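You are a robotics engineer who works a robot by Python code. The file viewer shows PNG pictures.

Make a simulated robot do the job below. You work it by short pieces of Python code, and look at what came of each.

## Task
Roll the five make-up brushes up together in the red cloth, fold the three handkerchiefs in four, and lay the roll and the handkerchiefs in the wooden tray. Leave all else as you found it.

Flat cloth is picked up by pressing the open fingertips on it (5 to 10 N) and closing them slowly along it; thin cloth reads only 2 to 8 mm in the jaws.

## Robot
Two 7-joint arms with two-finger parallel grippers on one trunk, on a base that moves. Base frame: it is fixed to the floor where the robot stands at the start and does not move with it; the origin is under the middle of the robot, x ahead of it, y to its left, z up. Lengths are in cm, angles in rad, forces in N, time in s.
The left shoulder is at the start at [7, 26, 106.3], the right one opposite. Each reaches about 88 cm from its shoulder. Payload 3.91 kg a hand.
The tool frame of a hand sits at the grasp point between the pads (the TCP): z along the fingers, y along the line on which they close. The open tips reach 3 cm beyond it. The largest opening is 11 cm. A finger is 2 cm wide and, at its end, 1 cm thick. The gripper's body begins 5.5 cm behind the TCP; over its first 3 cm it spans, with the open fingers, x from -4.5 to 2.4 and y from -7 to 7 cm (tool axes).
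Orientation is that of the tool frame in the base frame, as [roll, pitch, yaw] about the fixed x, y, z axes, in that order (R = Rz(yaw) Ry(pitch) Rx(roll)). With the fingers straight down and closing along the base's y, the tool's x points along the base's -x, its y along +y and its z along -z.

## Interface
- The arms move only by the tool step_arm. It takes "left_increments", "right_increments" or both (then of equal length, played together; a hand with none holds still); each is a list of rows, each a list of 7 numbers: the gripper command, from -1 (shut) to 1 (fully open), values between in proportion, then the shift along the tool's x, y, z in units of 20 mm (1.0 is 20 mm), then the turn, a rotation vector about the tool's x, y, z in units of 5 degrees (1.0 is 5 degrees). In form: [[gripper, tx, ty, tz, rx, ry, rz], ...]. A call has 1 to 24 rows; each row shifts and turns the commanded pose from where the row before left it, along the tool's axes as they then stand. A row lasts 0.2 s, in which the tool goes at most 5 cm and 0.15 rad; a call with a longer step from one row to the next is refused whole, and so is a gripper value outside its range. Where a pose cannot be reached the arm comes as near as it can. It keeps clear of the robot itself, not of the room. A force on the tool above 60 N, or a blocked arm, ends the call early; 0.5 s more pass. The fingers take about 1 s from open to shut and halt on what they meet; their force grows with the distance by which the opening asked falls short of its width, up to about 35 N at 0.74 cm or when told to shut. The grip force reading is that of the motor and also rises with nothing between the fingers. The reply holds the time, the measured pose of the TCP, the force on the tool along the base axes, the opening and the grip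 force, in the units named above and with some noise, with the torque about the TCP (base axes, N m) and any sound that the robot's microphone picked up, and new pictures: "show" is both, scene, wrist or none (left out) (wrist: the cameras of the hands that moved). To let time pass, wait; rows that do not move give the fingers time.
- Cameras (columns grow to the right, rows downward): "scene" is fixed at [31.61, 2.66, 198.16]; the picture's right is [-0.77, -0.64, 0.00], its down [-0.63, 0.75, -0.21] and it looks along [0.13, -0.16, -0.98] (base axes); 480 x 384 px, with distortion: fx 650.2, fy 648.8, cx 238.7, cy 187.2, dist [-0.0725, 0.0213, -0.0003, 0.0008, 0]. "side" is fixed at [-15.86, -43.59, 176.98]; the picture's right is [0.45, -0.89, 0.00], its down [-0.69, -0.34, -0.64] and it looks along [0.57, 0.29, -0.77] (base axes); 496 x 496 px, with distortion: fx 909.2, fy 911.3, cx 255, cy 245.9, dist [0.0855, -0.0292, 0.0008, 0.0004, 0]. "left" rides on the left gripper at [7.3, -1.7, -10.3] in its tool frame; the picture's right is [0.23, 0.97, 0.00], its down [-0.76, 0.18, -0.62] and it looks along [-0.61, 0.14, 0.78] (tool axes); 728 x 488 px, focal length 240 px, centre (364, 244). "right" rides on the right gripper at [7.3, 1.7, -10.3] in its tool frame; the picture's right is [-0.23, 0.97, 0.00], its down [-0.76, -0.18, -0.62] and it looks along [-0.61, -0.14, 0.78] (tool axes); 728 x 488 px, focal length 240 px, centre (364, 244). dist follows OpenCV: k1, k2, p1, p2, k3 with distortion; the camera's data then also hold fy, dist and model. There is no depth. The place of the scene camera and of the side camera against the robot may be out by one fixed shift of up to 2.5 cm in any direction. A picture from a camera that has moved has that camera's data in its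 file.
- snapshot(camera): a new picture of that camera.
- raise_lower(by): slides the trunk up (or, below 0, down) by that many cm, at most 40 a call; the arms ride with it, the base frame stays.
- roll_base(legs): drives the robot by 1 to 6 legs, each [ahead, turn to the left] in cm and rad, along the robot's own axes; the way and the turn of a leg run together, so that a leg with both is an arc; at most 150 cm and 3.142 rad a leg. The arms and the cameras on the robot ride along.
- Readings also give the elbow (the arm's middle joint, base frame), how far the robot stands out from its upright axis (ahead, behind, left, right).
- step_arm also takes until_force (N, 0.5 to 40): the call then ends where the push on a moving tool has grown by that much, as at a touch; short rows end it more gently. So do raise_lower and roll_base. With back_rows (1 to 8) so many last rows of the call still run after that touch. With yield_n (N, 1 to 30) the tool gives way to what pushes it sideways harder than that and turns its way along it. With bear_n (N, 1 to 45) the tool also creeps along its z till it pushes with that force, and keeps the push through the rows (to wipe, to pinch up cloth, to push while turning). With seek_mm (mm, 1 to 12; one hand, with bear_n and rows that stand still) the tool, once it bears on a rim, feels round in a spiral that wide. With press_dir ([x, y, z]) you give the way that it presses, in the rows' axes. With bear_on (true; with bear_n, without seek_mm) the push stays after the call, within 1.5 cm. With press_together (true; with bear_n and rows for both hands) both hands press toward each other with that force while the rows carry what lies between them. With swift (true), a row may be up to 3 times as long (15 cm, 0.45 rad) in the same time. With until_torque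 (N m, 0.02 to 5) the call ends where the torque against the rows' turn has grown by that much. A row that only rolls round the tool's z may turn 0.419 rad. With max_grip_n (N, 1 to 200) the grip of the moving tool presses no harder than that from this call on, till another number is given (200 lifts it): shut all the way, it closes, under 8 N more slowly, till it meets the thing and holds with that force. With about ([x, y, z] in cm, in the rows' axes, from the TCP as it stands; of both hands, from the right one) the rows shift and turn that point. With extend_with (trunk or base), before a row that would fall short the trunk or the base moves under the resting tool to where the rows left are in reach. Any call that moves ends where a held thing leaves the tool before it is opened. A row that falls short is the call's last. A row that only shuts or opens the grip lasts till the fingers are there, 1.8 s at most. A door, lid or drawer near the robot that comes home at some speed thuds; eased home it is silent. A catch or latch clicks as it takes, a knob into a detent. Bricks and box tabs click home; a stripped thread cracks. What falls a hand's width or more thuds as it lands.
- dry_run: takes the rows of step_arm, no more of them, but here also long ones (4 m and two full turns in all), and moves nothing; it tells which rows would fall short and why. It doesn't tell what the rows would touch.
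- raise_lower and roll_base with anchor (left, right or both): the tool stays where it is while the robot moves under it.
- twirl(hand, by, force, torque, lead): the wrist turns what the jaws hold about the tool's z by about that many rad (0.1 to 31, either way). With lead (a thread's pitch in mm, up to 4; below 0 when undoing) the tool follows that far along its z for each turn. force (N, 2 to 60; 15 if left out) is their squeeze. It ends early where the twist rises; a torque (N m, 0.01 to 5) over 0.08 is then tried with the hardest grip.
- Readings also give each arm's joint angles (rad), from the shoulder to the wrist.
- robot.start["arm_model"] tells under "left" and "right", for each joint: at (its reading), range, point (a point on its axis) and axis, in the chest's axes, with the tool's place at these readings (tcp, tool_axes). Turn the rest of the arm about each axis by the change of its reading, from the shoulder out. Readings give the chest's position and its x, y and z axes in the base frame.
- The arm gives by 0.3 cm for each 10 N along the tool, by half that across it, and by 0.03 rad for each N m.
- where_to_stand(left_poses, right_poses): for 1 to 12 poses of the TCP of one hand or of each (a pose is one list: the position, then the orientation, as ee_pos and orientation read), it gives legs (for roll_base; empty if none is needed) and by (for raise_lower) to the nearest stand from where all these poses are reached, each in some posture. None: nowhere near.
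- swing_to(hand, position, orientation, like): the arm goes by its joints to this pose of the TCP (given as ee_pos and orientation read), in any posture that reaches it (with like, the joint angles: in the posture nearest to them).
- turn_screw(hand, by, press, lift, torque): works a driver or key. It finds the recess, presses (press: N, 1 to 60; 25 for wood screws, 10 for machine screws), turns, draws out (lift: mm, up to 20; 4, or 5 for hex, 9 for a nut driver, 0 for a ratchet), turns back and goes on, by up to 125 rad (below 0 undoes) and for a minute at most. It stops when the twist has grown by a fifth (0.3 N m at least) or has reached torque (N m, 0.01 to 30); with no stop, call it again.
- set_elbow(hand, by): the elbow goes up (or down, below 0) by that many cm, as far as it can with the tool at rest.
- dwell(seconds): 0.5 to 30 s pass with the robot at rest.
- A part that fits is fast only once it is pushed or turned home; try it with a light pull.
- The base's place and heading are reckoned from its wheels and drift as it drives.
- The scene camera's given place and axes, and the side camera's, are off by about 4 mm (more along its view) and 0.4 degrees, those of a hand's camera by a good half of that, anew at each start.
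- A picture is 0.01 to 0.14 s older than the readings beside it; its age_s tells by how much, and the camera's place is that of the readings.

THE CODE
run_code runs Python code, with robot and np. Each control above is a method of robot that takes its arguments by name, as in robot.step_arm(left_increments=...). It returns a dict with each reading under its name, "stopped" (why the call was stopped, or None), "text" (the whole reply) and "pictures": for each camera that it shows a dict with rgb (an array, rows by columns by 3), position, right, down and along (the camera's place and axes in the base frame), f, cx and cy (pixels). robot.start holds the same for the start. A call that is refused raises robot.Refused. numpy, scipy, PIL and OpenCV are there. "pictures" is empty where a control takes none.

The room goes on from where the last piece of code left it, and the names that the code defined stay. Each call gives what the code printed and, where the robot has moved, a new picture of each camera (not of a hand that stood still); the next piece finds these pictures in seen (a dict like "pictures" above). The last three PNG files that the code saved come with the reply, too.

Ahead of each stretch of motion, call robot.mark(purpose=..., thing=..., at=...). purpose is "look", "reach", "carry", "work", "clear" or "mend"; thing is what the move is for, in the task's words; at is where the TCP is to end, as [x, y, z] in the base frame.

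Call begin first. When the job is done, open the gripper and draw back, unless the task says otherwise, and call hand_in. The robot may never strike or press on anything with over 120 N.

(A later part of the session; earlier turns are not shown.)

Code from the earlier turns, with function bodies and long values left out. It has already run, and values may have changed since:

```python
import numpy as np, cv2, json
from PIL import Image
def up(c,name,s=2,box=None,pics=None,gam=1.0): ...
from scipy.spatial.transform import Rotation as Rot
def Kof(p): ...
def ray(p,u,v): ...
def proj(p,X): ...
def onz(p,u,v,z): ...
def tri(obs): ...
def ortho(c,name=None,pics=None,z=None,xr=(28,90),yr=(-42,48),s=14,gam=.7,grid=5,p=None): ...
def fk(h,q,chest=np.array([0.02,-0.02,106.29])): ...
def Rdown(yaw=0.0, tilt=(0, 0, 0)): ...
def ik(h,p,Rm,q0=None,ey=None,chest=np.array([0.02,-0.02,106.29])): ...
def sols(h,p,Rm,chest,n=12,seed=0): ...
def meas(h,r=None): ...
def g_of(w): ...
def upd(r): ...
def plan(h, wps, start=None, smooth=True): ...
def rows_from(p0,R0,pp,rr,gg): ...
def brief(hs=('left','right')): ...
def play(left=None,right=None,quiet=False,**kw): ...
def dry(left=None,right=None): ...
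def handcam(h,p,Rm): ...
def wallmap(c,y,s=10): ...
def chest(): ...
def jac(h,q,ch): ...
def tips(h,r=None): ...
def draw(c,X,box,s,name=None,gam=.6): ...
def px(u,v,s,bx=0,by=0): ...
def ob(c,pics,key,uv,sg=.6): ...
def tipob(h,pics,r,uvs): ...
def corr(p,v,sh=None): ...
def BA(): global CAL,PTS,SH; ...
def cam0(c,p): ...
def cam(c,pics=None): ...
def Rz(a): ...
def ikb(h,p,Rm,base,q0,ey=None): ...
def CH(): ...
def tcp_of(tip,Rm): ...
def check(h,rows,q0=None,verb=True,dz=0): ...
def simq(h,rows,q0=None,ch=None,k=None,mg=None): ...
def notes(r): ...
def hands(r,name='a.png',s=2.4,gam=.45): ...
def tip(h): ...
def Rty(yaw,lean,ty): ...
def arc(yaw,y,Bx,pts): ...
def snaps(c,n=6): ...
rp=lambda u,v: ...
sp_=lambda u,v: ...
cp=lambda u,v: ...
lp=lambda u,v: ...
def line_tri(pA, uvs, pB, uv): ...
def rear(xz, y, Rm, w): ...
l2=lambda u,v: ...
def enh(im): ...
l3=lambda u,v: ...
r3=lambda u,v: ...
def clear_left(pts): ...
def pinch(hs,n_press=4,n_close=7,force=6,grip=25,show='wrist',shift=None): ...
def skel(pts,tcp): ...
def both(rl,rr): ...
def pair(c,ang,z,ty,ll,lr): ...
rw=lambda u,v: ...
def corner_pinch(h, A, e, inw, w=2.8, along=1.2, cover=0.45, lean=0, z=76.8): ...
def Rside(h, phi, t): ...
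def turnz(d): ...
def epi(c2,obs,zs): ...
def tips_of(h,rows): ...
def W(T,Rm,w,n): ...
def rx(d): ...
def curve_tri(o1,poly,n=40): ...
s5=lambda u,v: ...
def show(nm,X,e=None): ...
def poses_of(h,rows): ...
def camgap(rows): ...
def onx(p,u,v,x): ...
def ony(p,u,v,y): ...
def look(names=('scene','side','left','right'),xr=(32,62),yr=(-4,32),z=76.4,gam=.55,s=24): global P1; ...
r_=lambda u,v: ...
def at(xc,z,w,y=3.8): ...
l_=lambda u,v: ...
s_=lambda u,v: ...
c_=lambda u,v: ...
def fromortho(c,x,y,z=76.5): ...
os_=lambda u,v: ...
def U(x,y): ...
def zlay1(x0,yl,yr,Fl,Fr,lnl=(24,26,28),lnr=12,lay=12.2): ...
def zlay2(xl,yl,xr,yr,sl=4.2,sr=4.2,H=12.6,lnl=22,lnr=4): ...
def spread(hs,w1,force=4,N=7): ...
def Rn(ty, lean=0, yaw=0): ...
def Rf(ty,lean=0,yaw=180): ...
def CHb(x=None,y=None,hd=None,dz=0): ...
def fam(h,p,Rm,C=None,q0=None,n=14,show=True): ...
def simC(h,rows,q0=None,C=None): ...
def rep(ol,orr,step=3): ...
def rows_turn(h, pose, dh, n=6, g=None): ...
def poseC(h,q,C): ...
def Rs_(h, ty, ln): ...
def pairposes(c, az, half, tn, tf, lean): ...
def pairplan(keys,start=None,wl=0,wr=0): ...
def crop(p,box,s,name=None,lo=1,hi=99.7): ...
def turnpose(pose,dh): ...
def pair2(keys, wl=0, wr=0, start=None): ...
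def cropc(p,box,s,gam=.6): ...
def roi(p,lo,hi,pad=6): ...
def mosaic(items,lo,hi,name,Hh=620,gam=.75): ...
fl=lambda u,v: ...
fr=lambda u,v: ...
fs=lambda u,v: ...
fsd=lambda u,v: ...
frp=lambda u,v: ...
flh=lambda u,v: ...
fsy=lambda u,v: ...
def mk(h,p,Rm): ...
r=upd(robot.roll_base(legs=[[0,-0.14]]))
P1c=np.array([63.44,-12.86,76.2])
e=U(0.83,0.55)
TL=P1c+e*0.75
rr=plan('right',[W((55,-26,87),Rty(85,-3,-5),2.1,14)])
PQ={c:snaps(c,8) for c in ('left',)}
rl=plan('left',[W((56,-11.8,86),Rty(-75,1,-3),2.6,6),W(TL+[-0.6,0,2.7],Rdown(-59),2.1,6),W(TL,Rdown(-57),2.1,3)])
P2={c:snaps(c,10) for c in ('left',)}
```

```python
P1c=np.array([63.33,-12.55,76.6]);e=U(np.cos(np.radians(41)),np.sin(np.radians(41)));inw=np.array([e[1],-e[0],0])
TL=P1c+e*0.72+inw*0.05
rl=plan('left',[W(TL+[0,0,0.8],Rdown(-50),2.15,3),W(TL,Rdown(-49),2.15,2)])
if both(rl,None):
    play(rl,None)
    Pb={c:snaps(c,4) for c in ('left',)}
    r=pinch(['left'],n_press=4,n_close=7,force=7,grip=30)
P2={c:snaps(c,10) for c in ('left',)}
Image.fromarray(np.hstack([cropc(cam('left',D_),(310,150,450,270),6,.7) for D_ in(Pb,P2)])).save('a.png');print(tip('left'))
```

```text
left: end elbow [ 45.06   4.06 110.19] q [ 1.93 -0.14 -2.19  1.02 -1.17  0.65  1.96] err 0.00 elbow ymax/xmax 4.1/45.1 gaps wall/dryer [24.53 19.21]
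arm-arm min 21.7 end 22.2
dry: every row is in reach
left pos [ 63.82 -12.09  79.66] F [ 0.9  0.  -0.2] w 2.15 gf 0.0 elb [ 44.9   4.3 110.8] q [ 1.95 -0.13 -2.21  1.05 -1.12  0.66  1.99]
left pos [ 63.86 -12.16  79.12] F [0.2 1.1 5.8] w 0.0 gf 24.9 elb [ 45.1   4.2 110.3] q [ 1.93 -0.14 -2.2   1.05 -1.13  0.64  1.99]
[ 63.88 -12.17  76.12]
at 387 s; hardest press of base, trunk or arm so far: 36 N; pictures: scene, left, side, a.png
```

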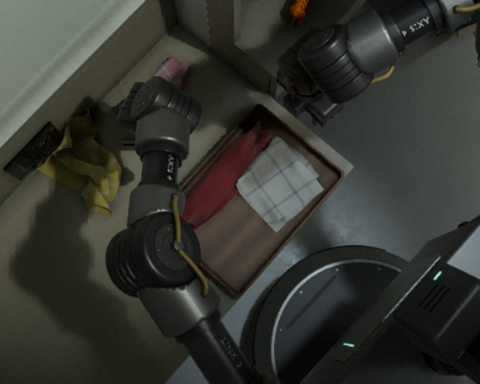

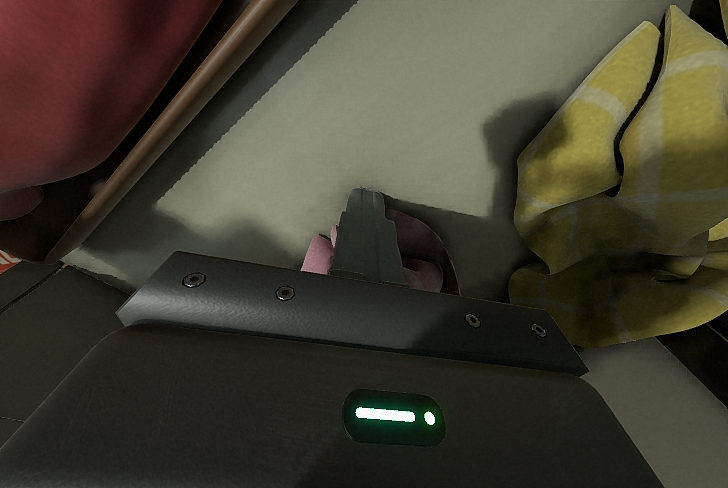

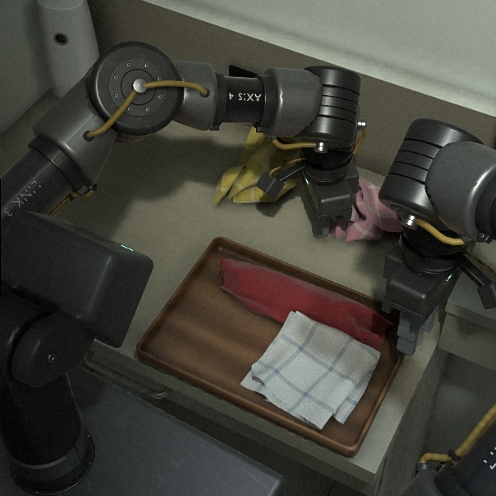

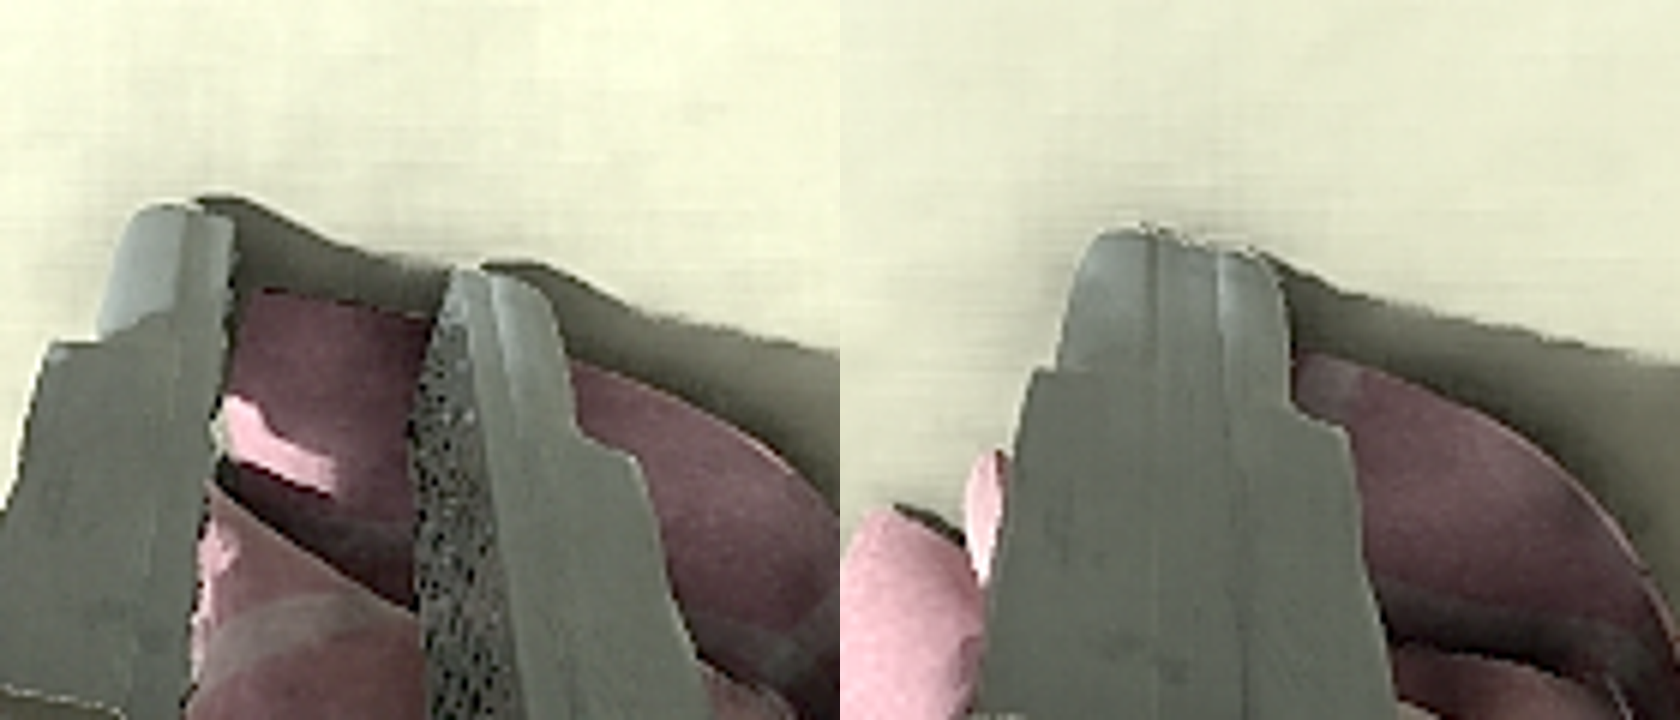

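```python
s1=onz(cam('left',P2),310+(1335-840)/6,150+362/6,76.2);print('stripe at the edge now',s1)
A=np.array(s1)-e*3.05;print('corner',A)
robot.mark(purpose='mend',thing='pink handkerchief (corner, second try)',at=[64.2,-11.9,79.2])
p,Rm=meas('left');T0=tip('left');TL=A+e*(0.45+3.4/2)+inw*0.1;TL[2]=76.75;print(TL)
rl=plan('left',[W(T0+[0,0,0.9],Rm,0.0,2),W(TL+[0,0,0.4],Rm,3.4,4),W(TL,Rm,3.4,2)])
if both(rl,None): play(rl,None)
P2={c:snaps(c,8) for c in ('left',)}
Image.fromarray(cropc(cam('left',P2),(290,150,470,270),7,.7)).save('a.png')
ortho('left','c.png',P2,z=76.15,xr=(59,71),yr=(-18,-6),s=70,grid=1,gam=.6);print(tip('left'))
```

```text
stripe at the edge now [ 65.35 -10.94  76.2 ]
corner [ 63.05 -12.94  76.2 ]
[ 64.73 -11.6   76.75]
left: end elbow [ 45.06   4.02 109.97] q [ 1.92 -0.14 -2.19  0.99 -1.18  0.65  1.92] err 0.00 elbow ymax/xmax 4.2/45.1 gaps wall/dryer [24.5  19.08]
arm-arm min 22.0 end 22.8
dry: every row is in reach
left pos [ 64.71 -11.6   79.42] F [0.9 0.3 0.1] w 3.4 gf 0.1 elb [ 45.    3.9 110.2] q [ 1.93 -0.14 -2.23  1.   -1.13  0.67  1.95]
[ 64.73 -11.6   76.42]
at 389 s; hardest press of base, trunk or arm so far: 36 N; pictures: scene, left, side, a.png, c.png
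```

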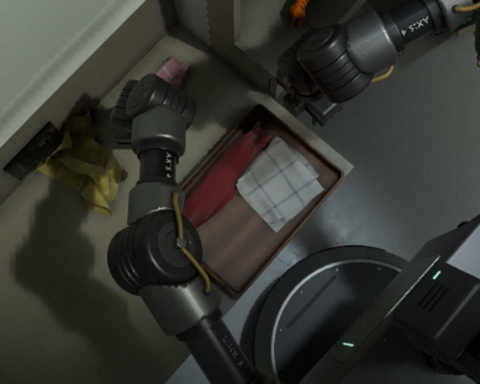

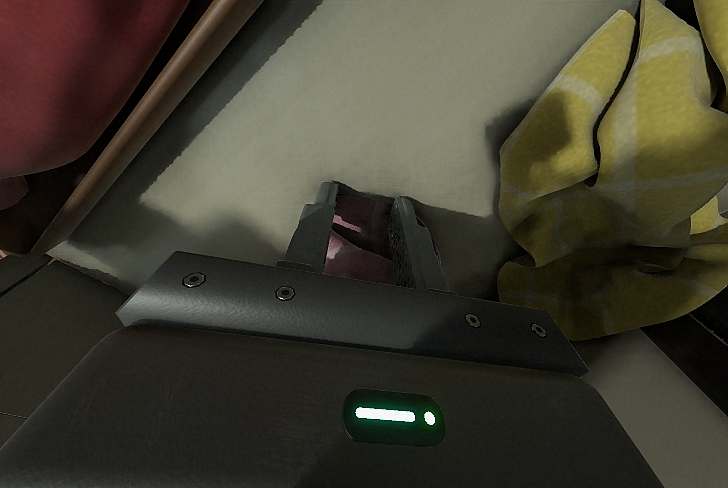

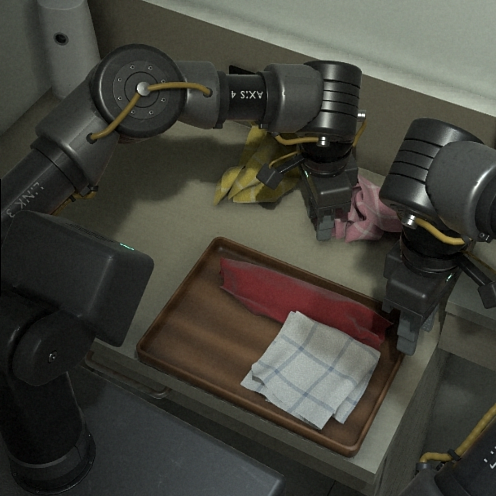

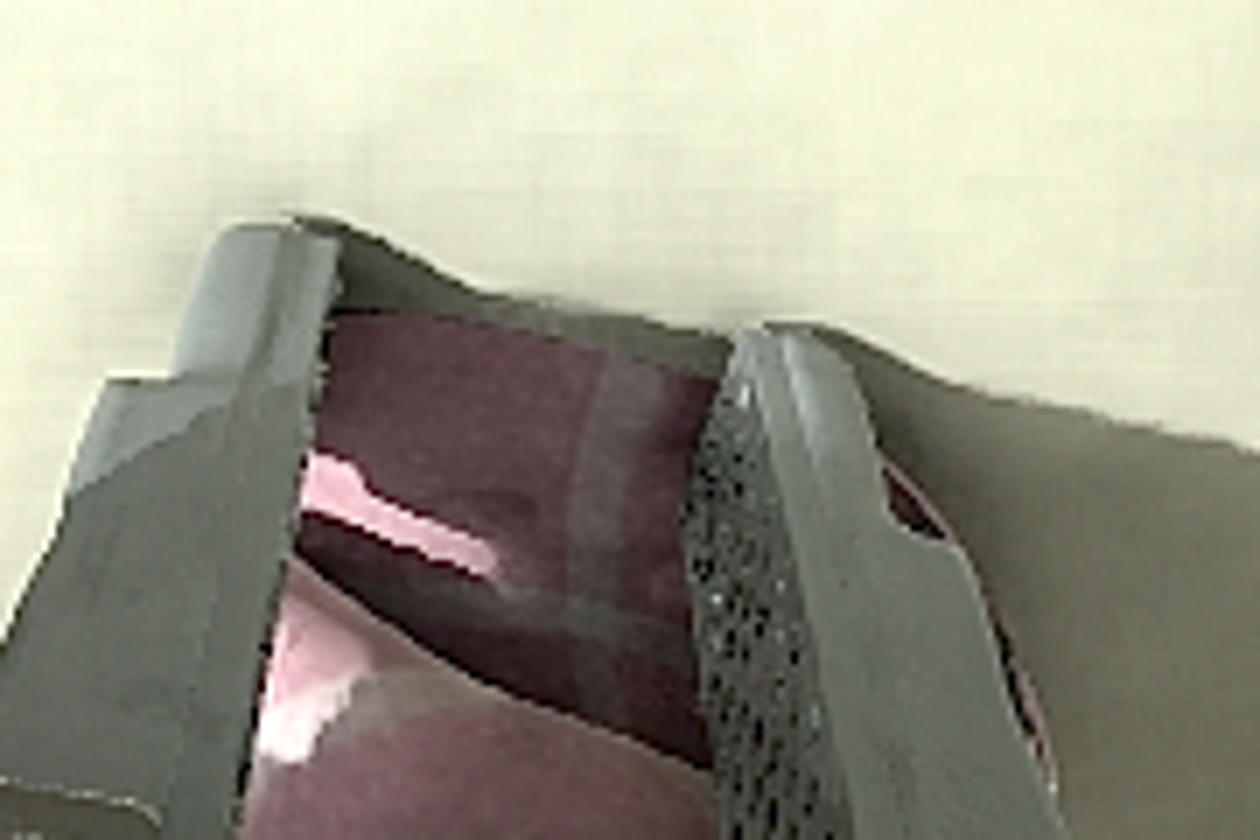

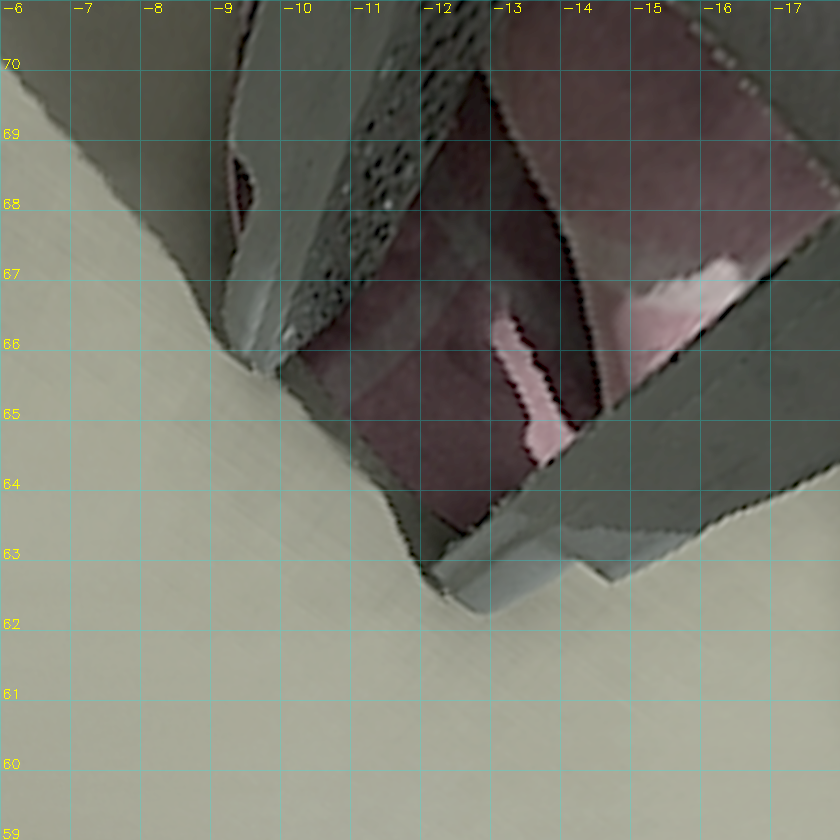

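```python
r=pinch(['left'],n_press=3,n_close=8,force=7,grip=30)
P2={c:snaps(c,8) for c in ('left',)}
Image.fromarray(cropc(cam('left',P2),(290,150,470,270),6,.7)).save('a.png');print(tip('left'))
```

```text
left pos [ 64.73 -11.58  79.12] F [ 1.1 -0.4  7.3] w 0.2 gf 32.8 elb [ 45.1    3.9  109.89] q [ 1.93 -0.14 -2.23  1.   -1.13  0.66  1.94]
[ 64.75 -11.58  76.12]
at 393 s; hardest press of base, trunk or arm so far: 36 N; pictures: scene, left, side, a.png
```

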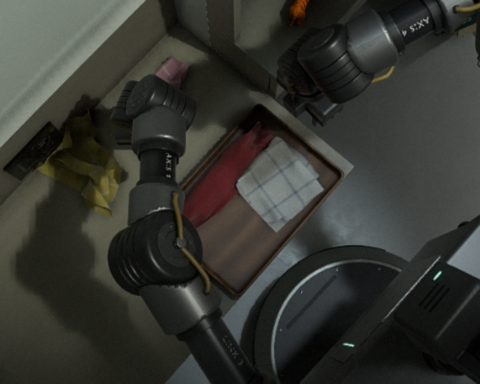

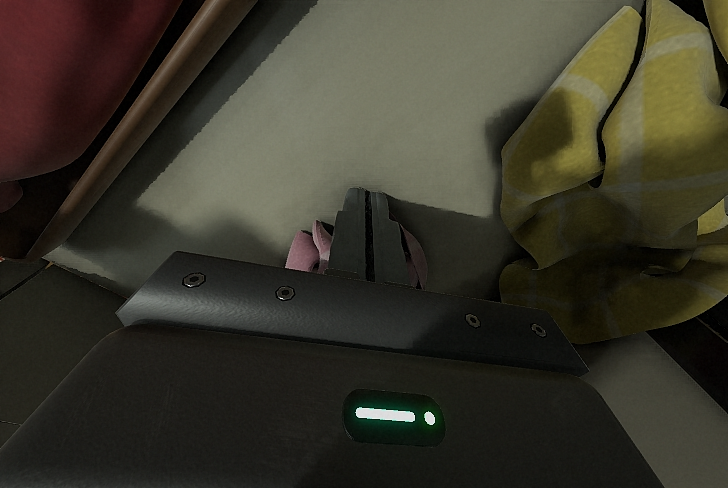

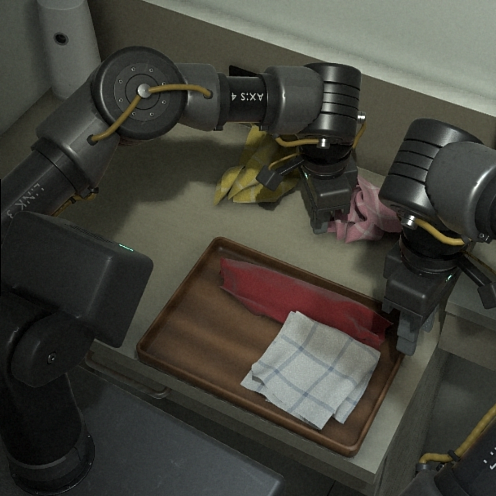

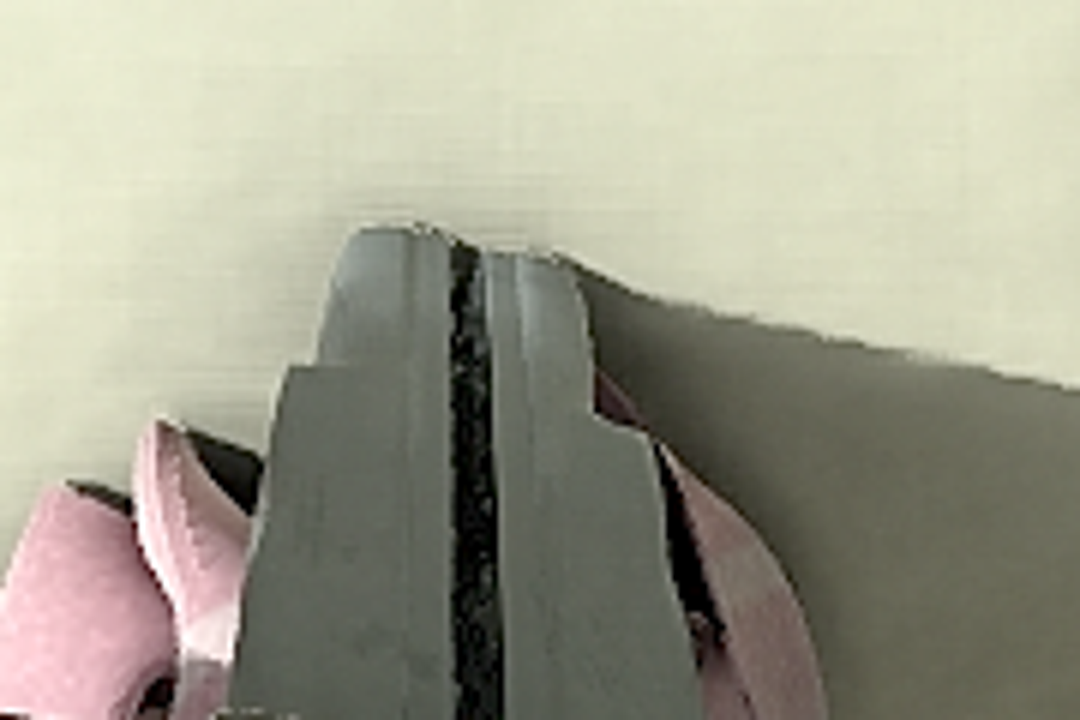

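```python
robot.mark(purpose='work',thing='pink handkerchief (lifting it by a corner to open it out)',at=[56,-6.5,107])
T0=tip('left');R0=meas('left')[1]
def Rlean(yaw,az,deg):  # wrist leans toward azimuth az by deg
    return Rot.from_rotvec(np.radians(deg)*np.array([-np.sin(np.radians(az)),np.cos(np.radians(az)),0])).as_matrix()@Rdown(yaw)
print(Rlean(-60,150,20)[:,2])
rl=plan('left',[W(T0+[-0.5,0.2,3.5],Rlean(-50,150,2),0,4),W((61,-9.5,91),Rlean(-58,150,12),0,8),W((57.5,-7,104.5),Rlean(-68,150,22),0,10)])
rr=plan('right',[W(tip('right'),meas('right')[1],3.3,6),W((52,-25,89),Rside('right',65,42),3.0,16)])
ok=both(rl,rr);rep(simC('left',rl),simC('right',rr),4)
if ok: play(rl,rr,max_grip_n=30)
PH={c:snaps(c,8) for c in ('left','right','side','scene')}
mosaic([(c,cam(c,PH)) for c in('right','side','scene')],(52,-26,76),(72,-3,106),'a.png',Hh=660)
```

```text
[ 0.3  -0.17 -0.94]
left: end elbow [ 34.24  18.91 127.73] q [ 2.48  0.25 -1.91  1.57 -1.19  0.58  1.86] err 0.00 elbow ymax/xmax 18.9/45.1 gaps wall/dryer [15.99  6.83]
right: end elbow [ 31.82 -63.58 112.28] q [ 2.07  0.76 -1.85  2.12 -0.71  0.17  1.9 ] err 0.00 elbow ymax/xmax -51.3/33.6
arm-arm min 22.7 end 31.5
dry: every row is in reach
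0 [ 1.93 -0.13 -2.21  1.01 -1.14  0.65  1.94] [ 45.   4. 110.] 0.0 | [ 2.33  0.39 -2.03  2.   -1.2   0.66  1.62] [ 34. -51. 123.] 0.0 23.0
4 [ 2.01 -0.07 -2.13  1.12 -1.17  0.61  1.95] [ 44.   6. 113.] 0.0 | [ 2.33  0.38 -2.03  2.   -1.2   0.66  1.62] [ 34. -51. 123.] 0.0 22.8
8 [ 2.13  0.04 -2.04  1.33 -1.17  0.54  1.98] [ 43.  11. 118.] 0.0 | [ 2.3   0.49 -1.99  2.04 -1.12  0.59  1.7 ] [ 33. -55. 121.] 0.0 26.3
12 [ 2.25  0.13 -1.97  1.47 -1.18  0.52  1.98] [ 41.  14. 122.] 0.0 | [ 2.25  0.58 -1.94  2.04 -1.01  0.49  1.78] [ 33. -58. 119.] 0.0 26.8
16 [ 2.38  0.19 -1.93  1.53 -1.2   0.57  1.92] [ 37.  17. 125.] 0.0 | [ 2.18  0.65 -1.89  2.05 -0.88  0.36  1.85] [ 33. -60. 116.] 0.0 28.2
20 [ 2.48  0.24 -1.91  1.56 -1.2   0.6   1.86] [ 34.  18. 128.] 0.0 | [ 2.09  0.74 -1.85  2.1  -0.75  0.21  1.9 ] [ 32. -63. 113.] 0.0 31.0
21 [ 2.48  0.25 -1.91  1.57 -1.19  0.58  1.86] [ 34.  19. 128.] 0.0 | [ 2.07  0.76 -1.85  2.12 -0.71  0.17  1.9 ] [ 32. -64. 112.] 0.0 31.5
left pos [ 56.59  -6.43 106.96] F [ 0.6 -0.1 -0.4] w 0.2 gf 32.9 elb [ 34.4   18.8  127.59] q [ 2.48  0.25 -1.91  1.57 -1.19  0.59  1.86]
right pos [ 51.17 -26.79  91.18] F [ 0.9 -0.3  0. ] w 3.0 gf 0.0 elb [ 31.9 -63.5 112.1] q [ 2.07  0.76 -1.83  2.12 -0.73  0.17  1.9 ]
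right (189, 11, 491, 488) 1.384 [ 44.4 -36.5  93.9]
side (209, 7, 467, 334) 2.018 [-17.1 -43.1 177.1]
scene (49, 0, 262, 227) 2.907 [ 30.5   3.3 198. ]
at 401 s; hardest press of base, trunk or arm so far: 36 N; pictures: scene, right, left, side, a.png
```

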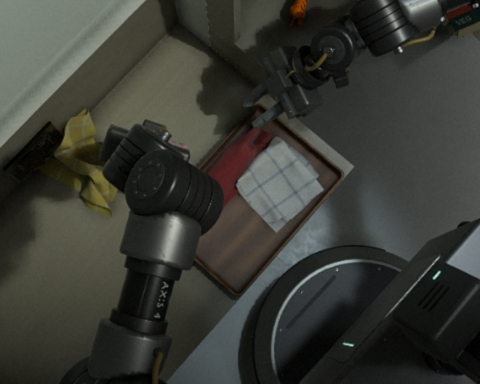

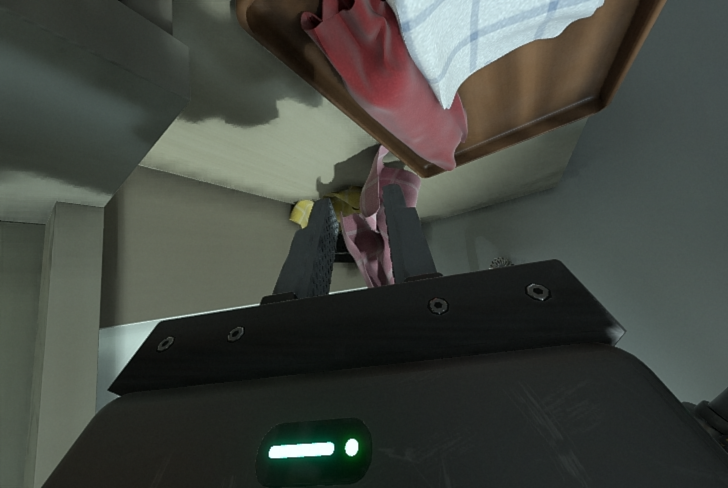

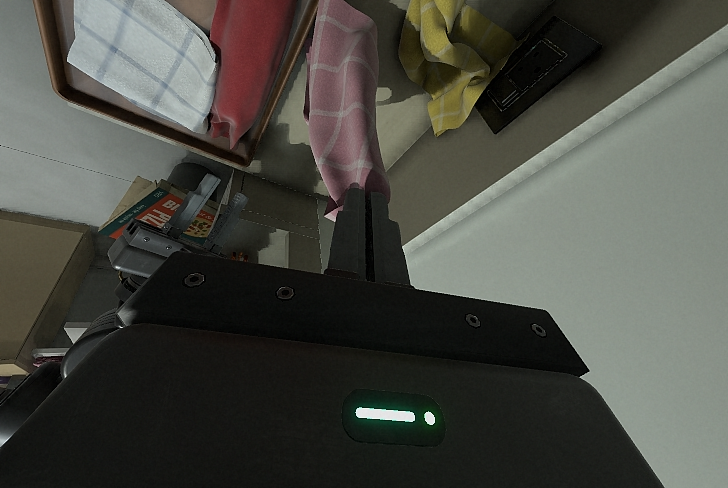

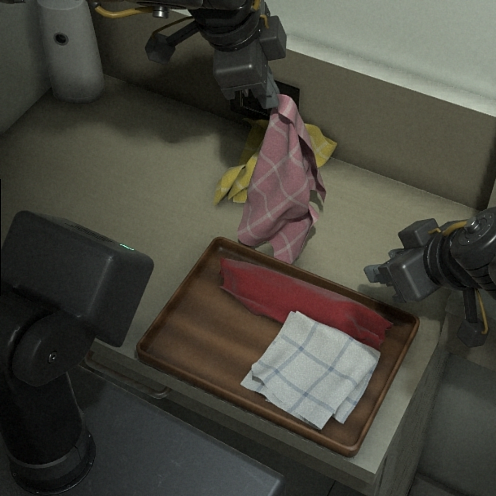

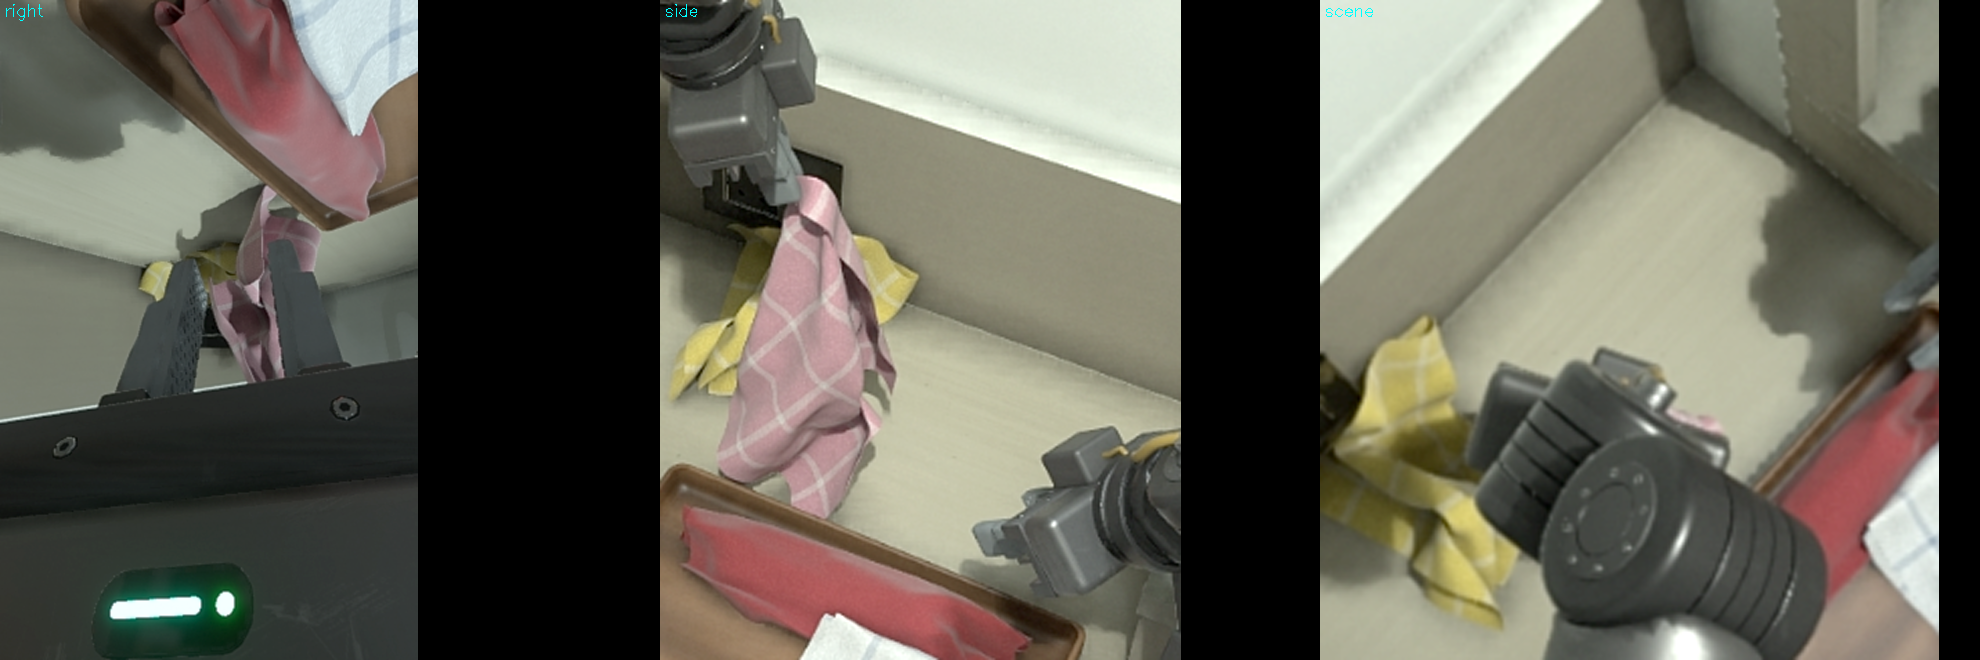

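```python
PH={c:snaps(c,14) for c in ('left','right','side')}
Image.fromarray(np.hstack([cropc(cam('side',PH),(225,85,345,275),6,.8),cropc(cam('right',PH),(325,135,435,325),6,.7)])).save('a.png')
Image.fromarray(cropc(cam('left',PH),(280,0,420,240),5,.7)).save('b.png')
```

```text
at 401 s; hardest press of base, trunk or arm so far: 36 N; pictures: a.png, b.png
```

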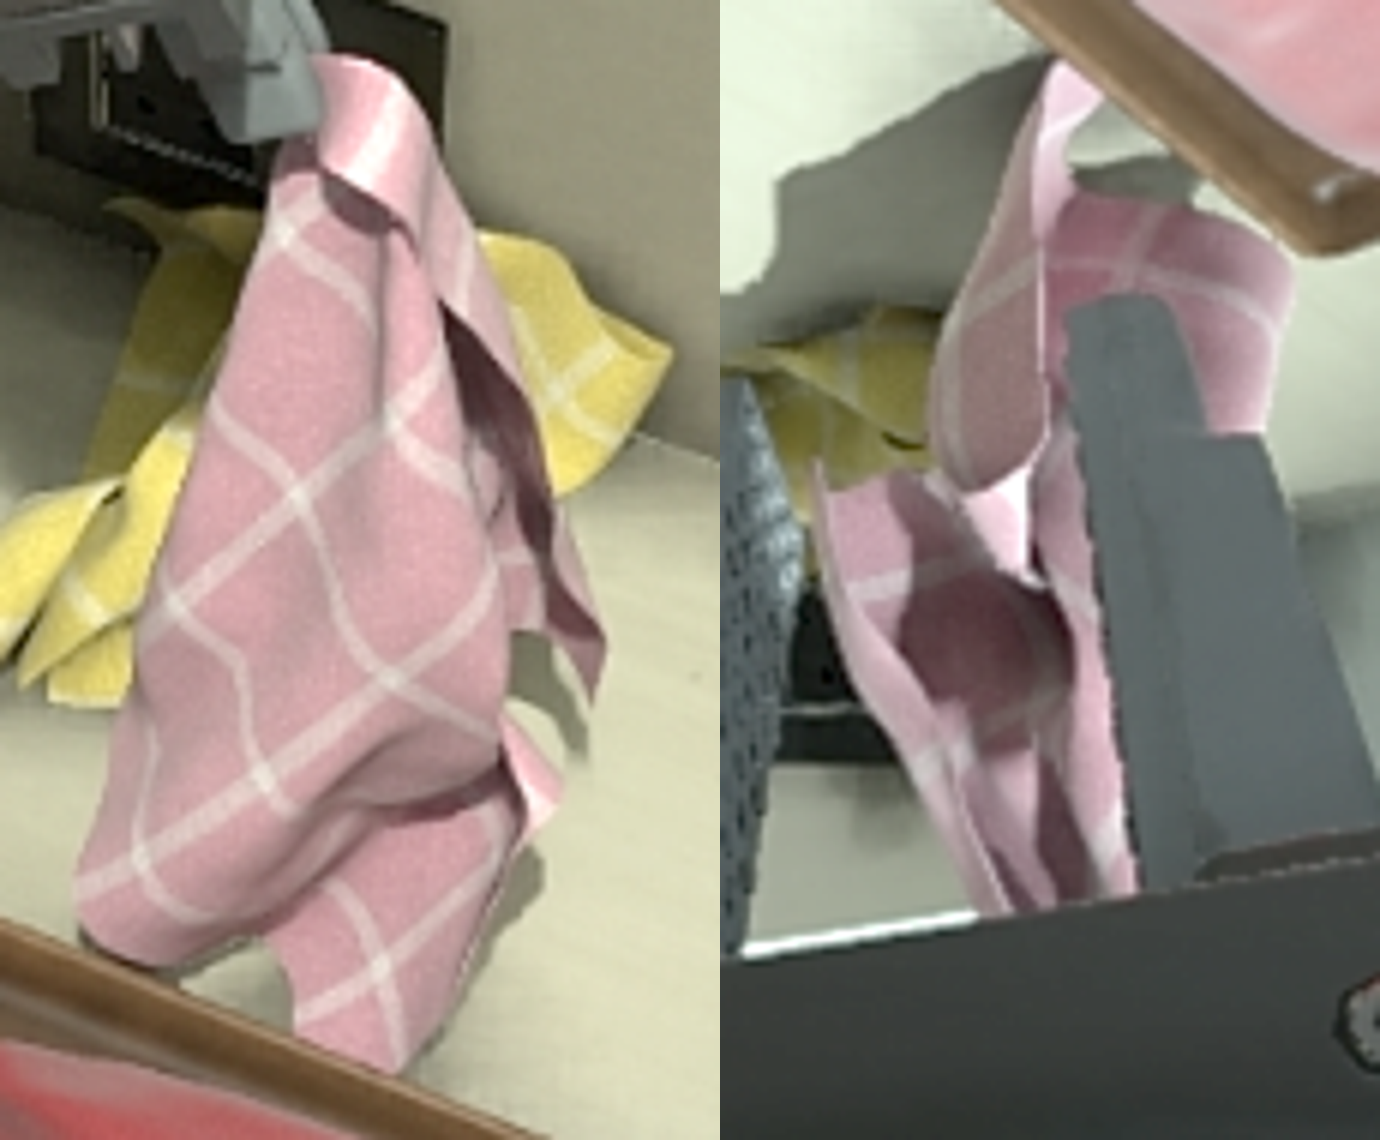

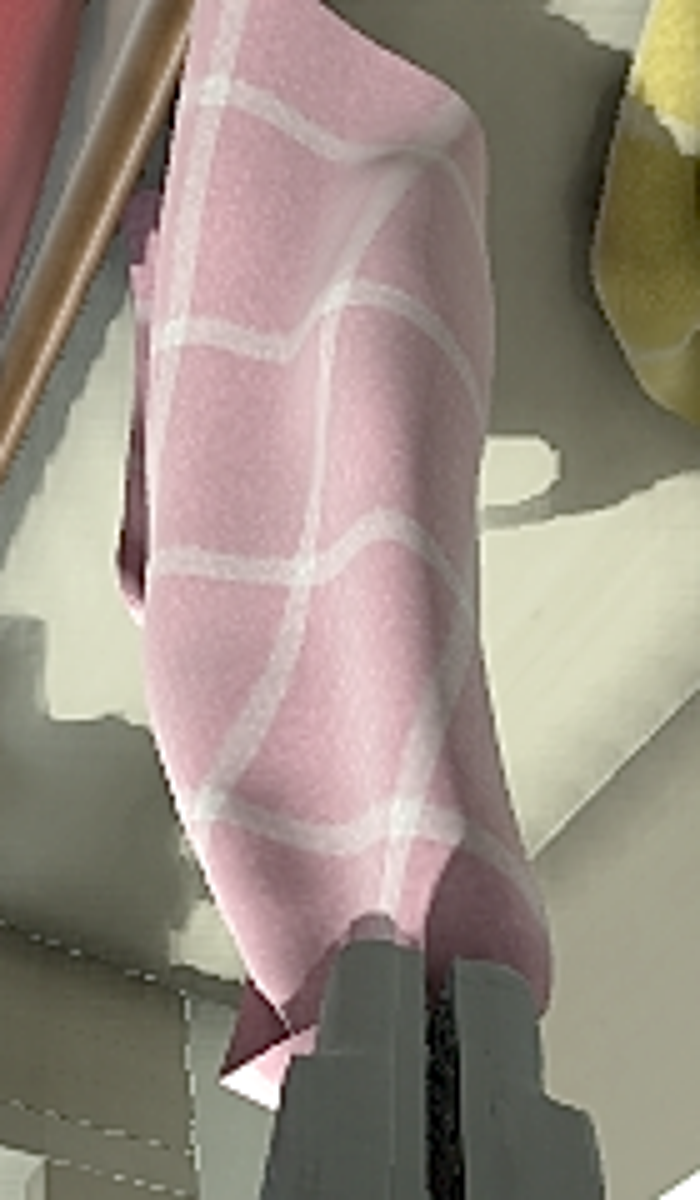

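```python
sd,rc=cam('side',PH),cam('right',PH)
S=lambda u,v:(sd,225+u/6,85+v/6);Rr=lambda u,v:(rc,325+(u-720)/6,135+v/6)
print('corner',tri([S(592,705),Rr(817,460)]))
hemR=[(817,460),(812,520),(825,590),(845,660),(880,715),(915,770),(950,850),(980,910)]
edge2R=[(817,460),(830,490),(880,478),(920,470),(950,485)]
hemS1=[(592,705),(605,650),(590,590),(565,520),(548,480),(520,390),(470,325),(445,305)]
hemS2=[(592,705),(570,660),(545,630),(548,560),(520,520),(490,460),(455,370),(445,305)]
def ctri(pa,A,pb,B):
    Bs=np.array([[x[1],x[2]] for x in B]);t=np.linspace(0,len(Bs)-1,200);Bd=np.c_[np.interp(t,range(len(Bs)),Bs[:,0]),np.interp(t,range(len(Bs)),Bs[:,1])]
    for a in A:
        o=[tri([a,(pb,u,v)]) for u,v in Bd];i=int(np.argmin([x[1][0] for x in o]));print('  ',o[i],round(t[i],1))
print('hem/S1');ctri(rc,[Rr(*x) for x in hemR],sd,[S(*x) for x in hemS1])
print('hem/S2');ctri(rc,[Rr(*x) for x in hemR],sd,[S(*x) for x in hemS2])
print('edge2');ctri(rc,[Rr(*x) for x in edge2R],sd,[S(*x) for x in[(592,705),(570,660),(545,630),(510,630)]])
print('flap corner',tri([S(325,170),(cam('left',PH),280+220/5,1082/5)]),tip('left'))
print('lobe tip',tri([S(565,795),Rr(1040,590)]),tri([S(565,795),Rr(1045,440)]),tri([S(565,795),Rr(975,490)]))
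```

```text
corner (array([ 62.9 , -13.15,  83.99]), [0.11, 0.11])
hem/S1
   (array([ 62.9 , -13.15,  83.99]), [0.11, 0.11]) 0.0
   (array([ 63.02, -13.31,  85.25]), [0.01, 0.01]) 0.6
   (array([ 63.1 , -13.11,  86.77]), [0.0, 0.0]) 1.5
   (array([ 63.37, -12.43,  88.21]), [0.0, 0.0]) 2.5
   (array([ 62.53, -12.58,  89.59]), [0.0, 0.0]) 2.7
   (array([ 61.75, -12.7 ,  90.91]), [0.0, 0.0]) 3.0
   (array([ 61.55, -12.17,  92.62]), [0.0, 0.0]) 4.2
   (array([ 61.12, -12.06,  93.91]), [0.0, 0.0]) 4.5
hem/S2
   (array([ 62.9 , -13.15,  83.99]), [0.11, 0.11]) 0.0
   (array([ 64.66, -11.25,  84.48]), [0.01, 0.01]) 2.2
   (array([ 64.58, -11.24,  86.2 ]), [0.01, 0.01]) 2.9
   (array([65.97, -9.13, 87.42]), [0.0, 0.0]) 5.0
   (array([65.03, -9.27, 89.  ]), [0.0, 0.0]) 5.2
   (array([64.11, -9.45, 90.5 ]), [0.01, 0.01]) 5.4
   (array([63.79, -8.99, 92.45]), [0.01, 0.01]) 6.1
   (array([63.12, -9.14, 93.92]), [0.0, 0.0]) 6.5
edge2
   (array([ 62.9 , -13.15,  83.99]), [0.11, 0.11]) 0.0
   (array([ 62.33, -13.43,  84.81]), [0.0, 0.0]) 0.0
   (array([ 61.44, -13.47,  85.16]), [0.46, 0.46]) 0.0
   (array([ 60.7 , -13.56,  85.51]), [0.82, 0.82]) 0.0
   (array([ 60.01, -13.76,  86.15]), [0.92, 0.92]) 0.0
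flap corner (array([ 56.12,  -9.22, 104.21]), [0.14, 0.14]) [ 57.55  -6.99 104.17]
lobe tip (array([ 56.57, -15.2 ,  88.57]), [0.12, 0.12]) (array([ 57.29, -14.41,  86.2 ]), [0.86, 0.86]) (array([ 58.23, -14.45,  86.27]), [0.08, 0.08])
at 401 s; hardest press of base, trunk or arm so far: 36 N; pictures: none, as the robot has not moved
```

```python
Cn=np.array([62.9,-13.15,84.0]);RG=Rside('right',57,56)
TG=Cn+1.1*RG[:,2]-0.3*RG[:,0];print(TG)
robot.mark(purpose='reach',thing='pink handkerchief (its second corner)',at=[float(x) for x in tcp_of(TG,RG)])
rr=plan('right',[W(TG-7*RG[:,2]+[0.3,-0.6,0],Rside('right',59,52),3.0,6),W(TG-3.2*RG[:,2],RG,3.0,5)])
ok=both(None,rr);p,Rm=poses_of('right',rr)[-1];print('cam',p+Rm@np.array([7.3,1.7,-10.3]))
if ok: play(None,rr)
PH={c:snaps(c,10) for c in ('right','side')}
Image.fromarray(np.hstack([cropc(cam('side',PH),(250,130,400,290),6,.8),cropc(cam('right',PH),(280,120,440,280),6,.7)])).save('a.png')
print(proj(cam('right',PH),Cn[None])*6-[280*6-900,720],proj(cam('side',PH),Cn[None])*6-[1500,780])
```

```text
[ 63.49 -12.24  83.63]
right: end elbow [ 39.64 -56.34 105.92] q [ 1.8   0.52 -1.81  1.88 -0.46 -0.15  1.86] err 0.00 elbow ymax/xmax -56.3/39.6
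arm-arm min 27.5 end 27.7
dry: every row is in reach
cam [ 52.39 -26.21  86.81]
right pos [ 60.69 -16.49  87.14] F [ 0.3 -0.6  0.5] w 3.0 gf 0.0 elb [ 39.7 -56.3 105.8] q [ 1.8   0.52 -1.8   1.87 -0.47 -0.14  1.86]
[[1366.09  392.07]] [[439.21 438.65]]
at 403 s; hardest press of base, trunk or arm so far: 36 N; pictures: scene, right, side, a.png
```

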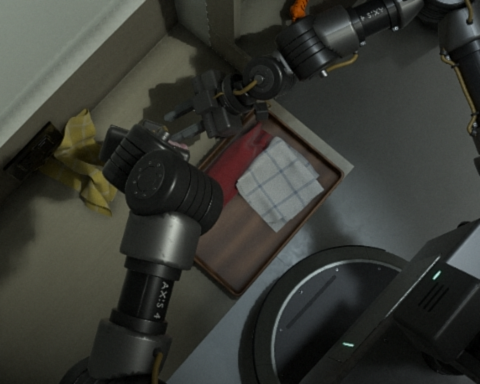

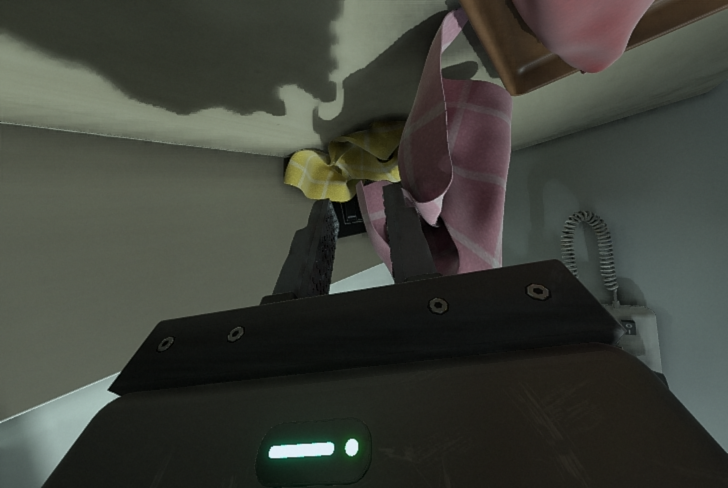

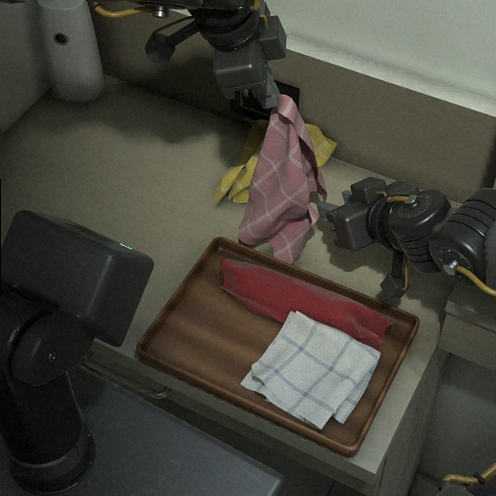

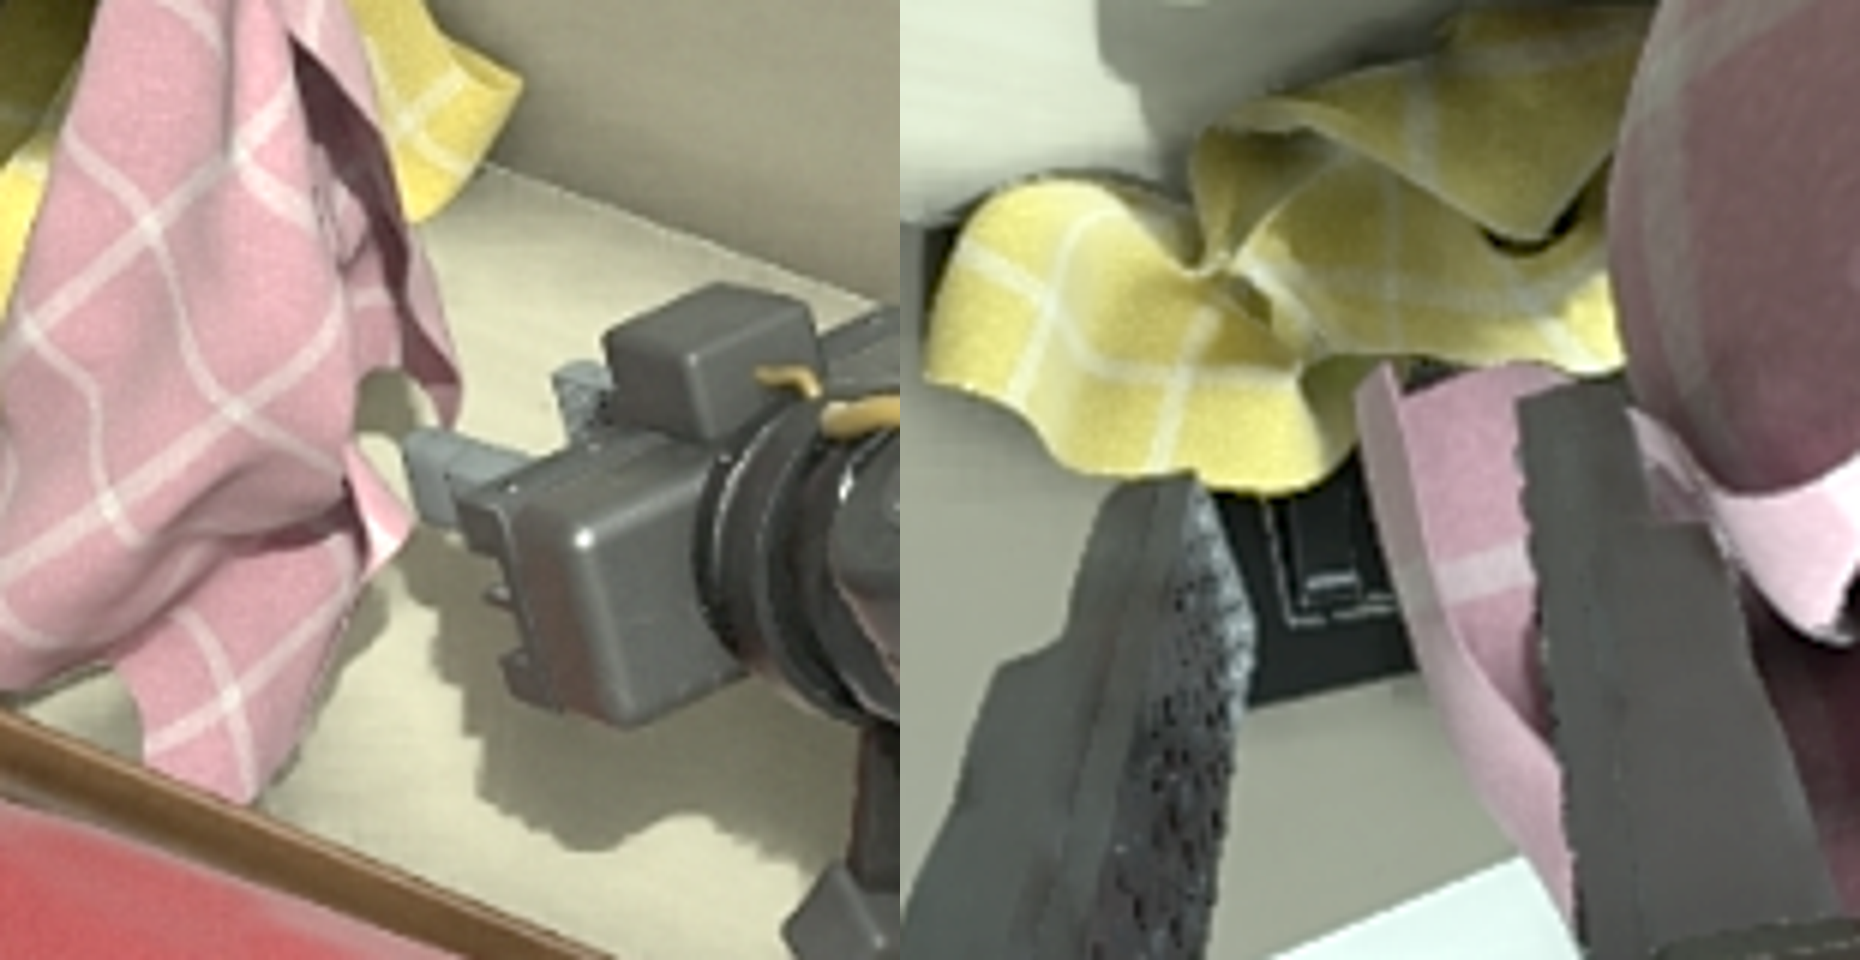

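```python
rc2=cam('right',PH);sd2=cam('side',PH)
R2=lambda u,v:(rc2,280+(u-900)/6,120+v/6);S2=lambda u,v:(sd2,250+u/6,130+v/6)
for a in((1388,362),(1358,400)):
    print(a,tri([R2(*a),Rr(817,460)]),tri([R2(*a),S2(445,435)]),tri([R2(*a),Rr(817,460),S2(445,435)]))
print('next kink',tri([R2(1402,400),Rr(830,490)]),tri([R2(1402,400),S2(402,368)]))
for a in((1400,430),(1425,560),(1480,670),(1550,740)): print('right line',a,curve_tri(R2(*a),[S(*x) for x in hemS1]),curve_tri(R2(*a),[S(*x) for x in hemS2]))
for a in((1358,400),(1380,530),(1420,690),(1500,840)): print('left line',a,curve_tri(R2(*a),[S(*x) for x in hemS1]),curve_tri(R2(*a),[S(*x) for x in hemS2]))
Image.fromarray(np.hstack([cropc(sd2,(300,150,345,215),14,.8),cropc(rc2,(345,170,400,235),14,.7)])).save('a.png')
```

```text
(1388, 362) (array([ 63.74, -11.79,  83.41]), [0.09, 0.09]) (array([ 62.86, -13.1 ,  83.86]), [0.27, 0.27]) (array([ 62.84, -13.1 ,  83.89]), [0.28, 0.04, 0.27])
(1358, 400) (array([ 62.2 , -14.01,  84.27]), [0.08, 0.08]) (array([ 62.97, -13.25,  84.08]), [0.01, 0.01]) (array([ 62.88, -13.24,  84.05]), [0.07, 0.16, 0.1])
next kink (array([ 64.68, -10.38,  83.62]), [0.02, 0.02]) (array([ 64.22, -11.36,  83.95]), [0.32, 0.32])
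right line (1400, 430) (array([ 62.45, -13.33,  84.57]), np.float64(0.07)) (array([ 62.48, -13.3 ,  84.57]), np.float64(0.07))
right line (1425, 560) (array([ 62.17, -13.59,  85.98]), np.float64(0.0)) (array([ 63.82, -11.56,  85.83]), np.float64(0.0))
right line (1480, 670) (array([ 61.48, -13.9 ,  87.21]), np.float64(0.0)) (array([ 63.1 , -11.83,  87.28]), np.float64(0.0))
right line (1550, 740) (array([ 60.56, -14.21,  87.98]), np.float64(0.0)) (array([ 61.94, -12.29,  88.18]), np.float64(0.0))
left line (1358, 400) (array([ 63.01, -13.18,  84.06]), np.float64(0.0)) (array([ 63.07, -13.11,  84.04]), np.float64(0.0))
left line (1380, 530) (array([ 62.91, -13.36,  85.53]), np.float64(0.0)) (array([ 64.78, -11.18,  85.29]), np.float64(0.0))
left line (1420, 690) (array([ 63.17, -12.9 ,  87.36]), np.float64(0.0)) (array([67.61, -7.67, 87.58]), np.float64(0.0))
left line (1500, 840) (array([ 62.6 , -12.68,  89.2 ]), np.float64(0.0)) (array([66.49, -7.77, 90.12]), np.float64(0.0))
at 403 s; hardest press of base, trunk or arm so far: 36 N; pictures: a.png
```

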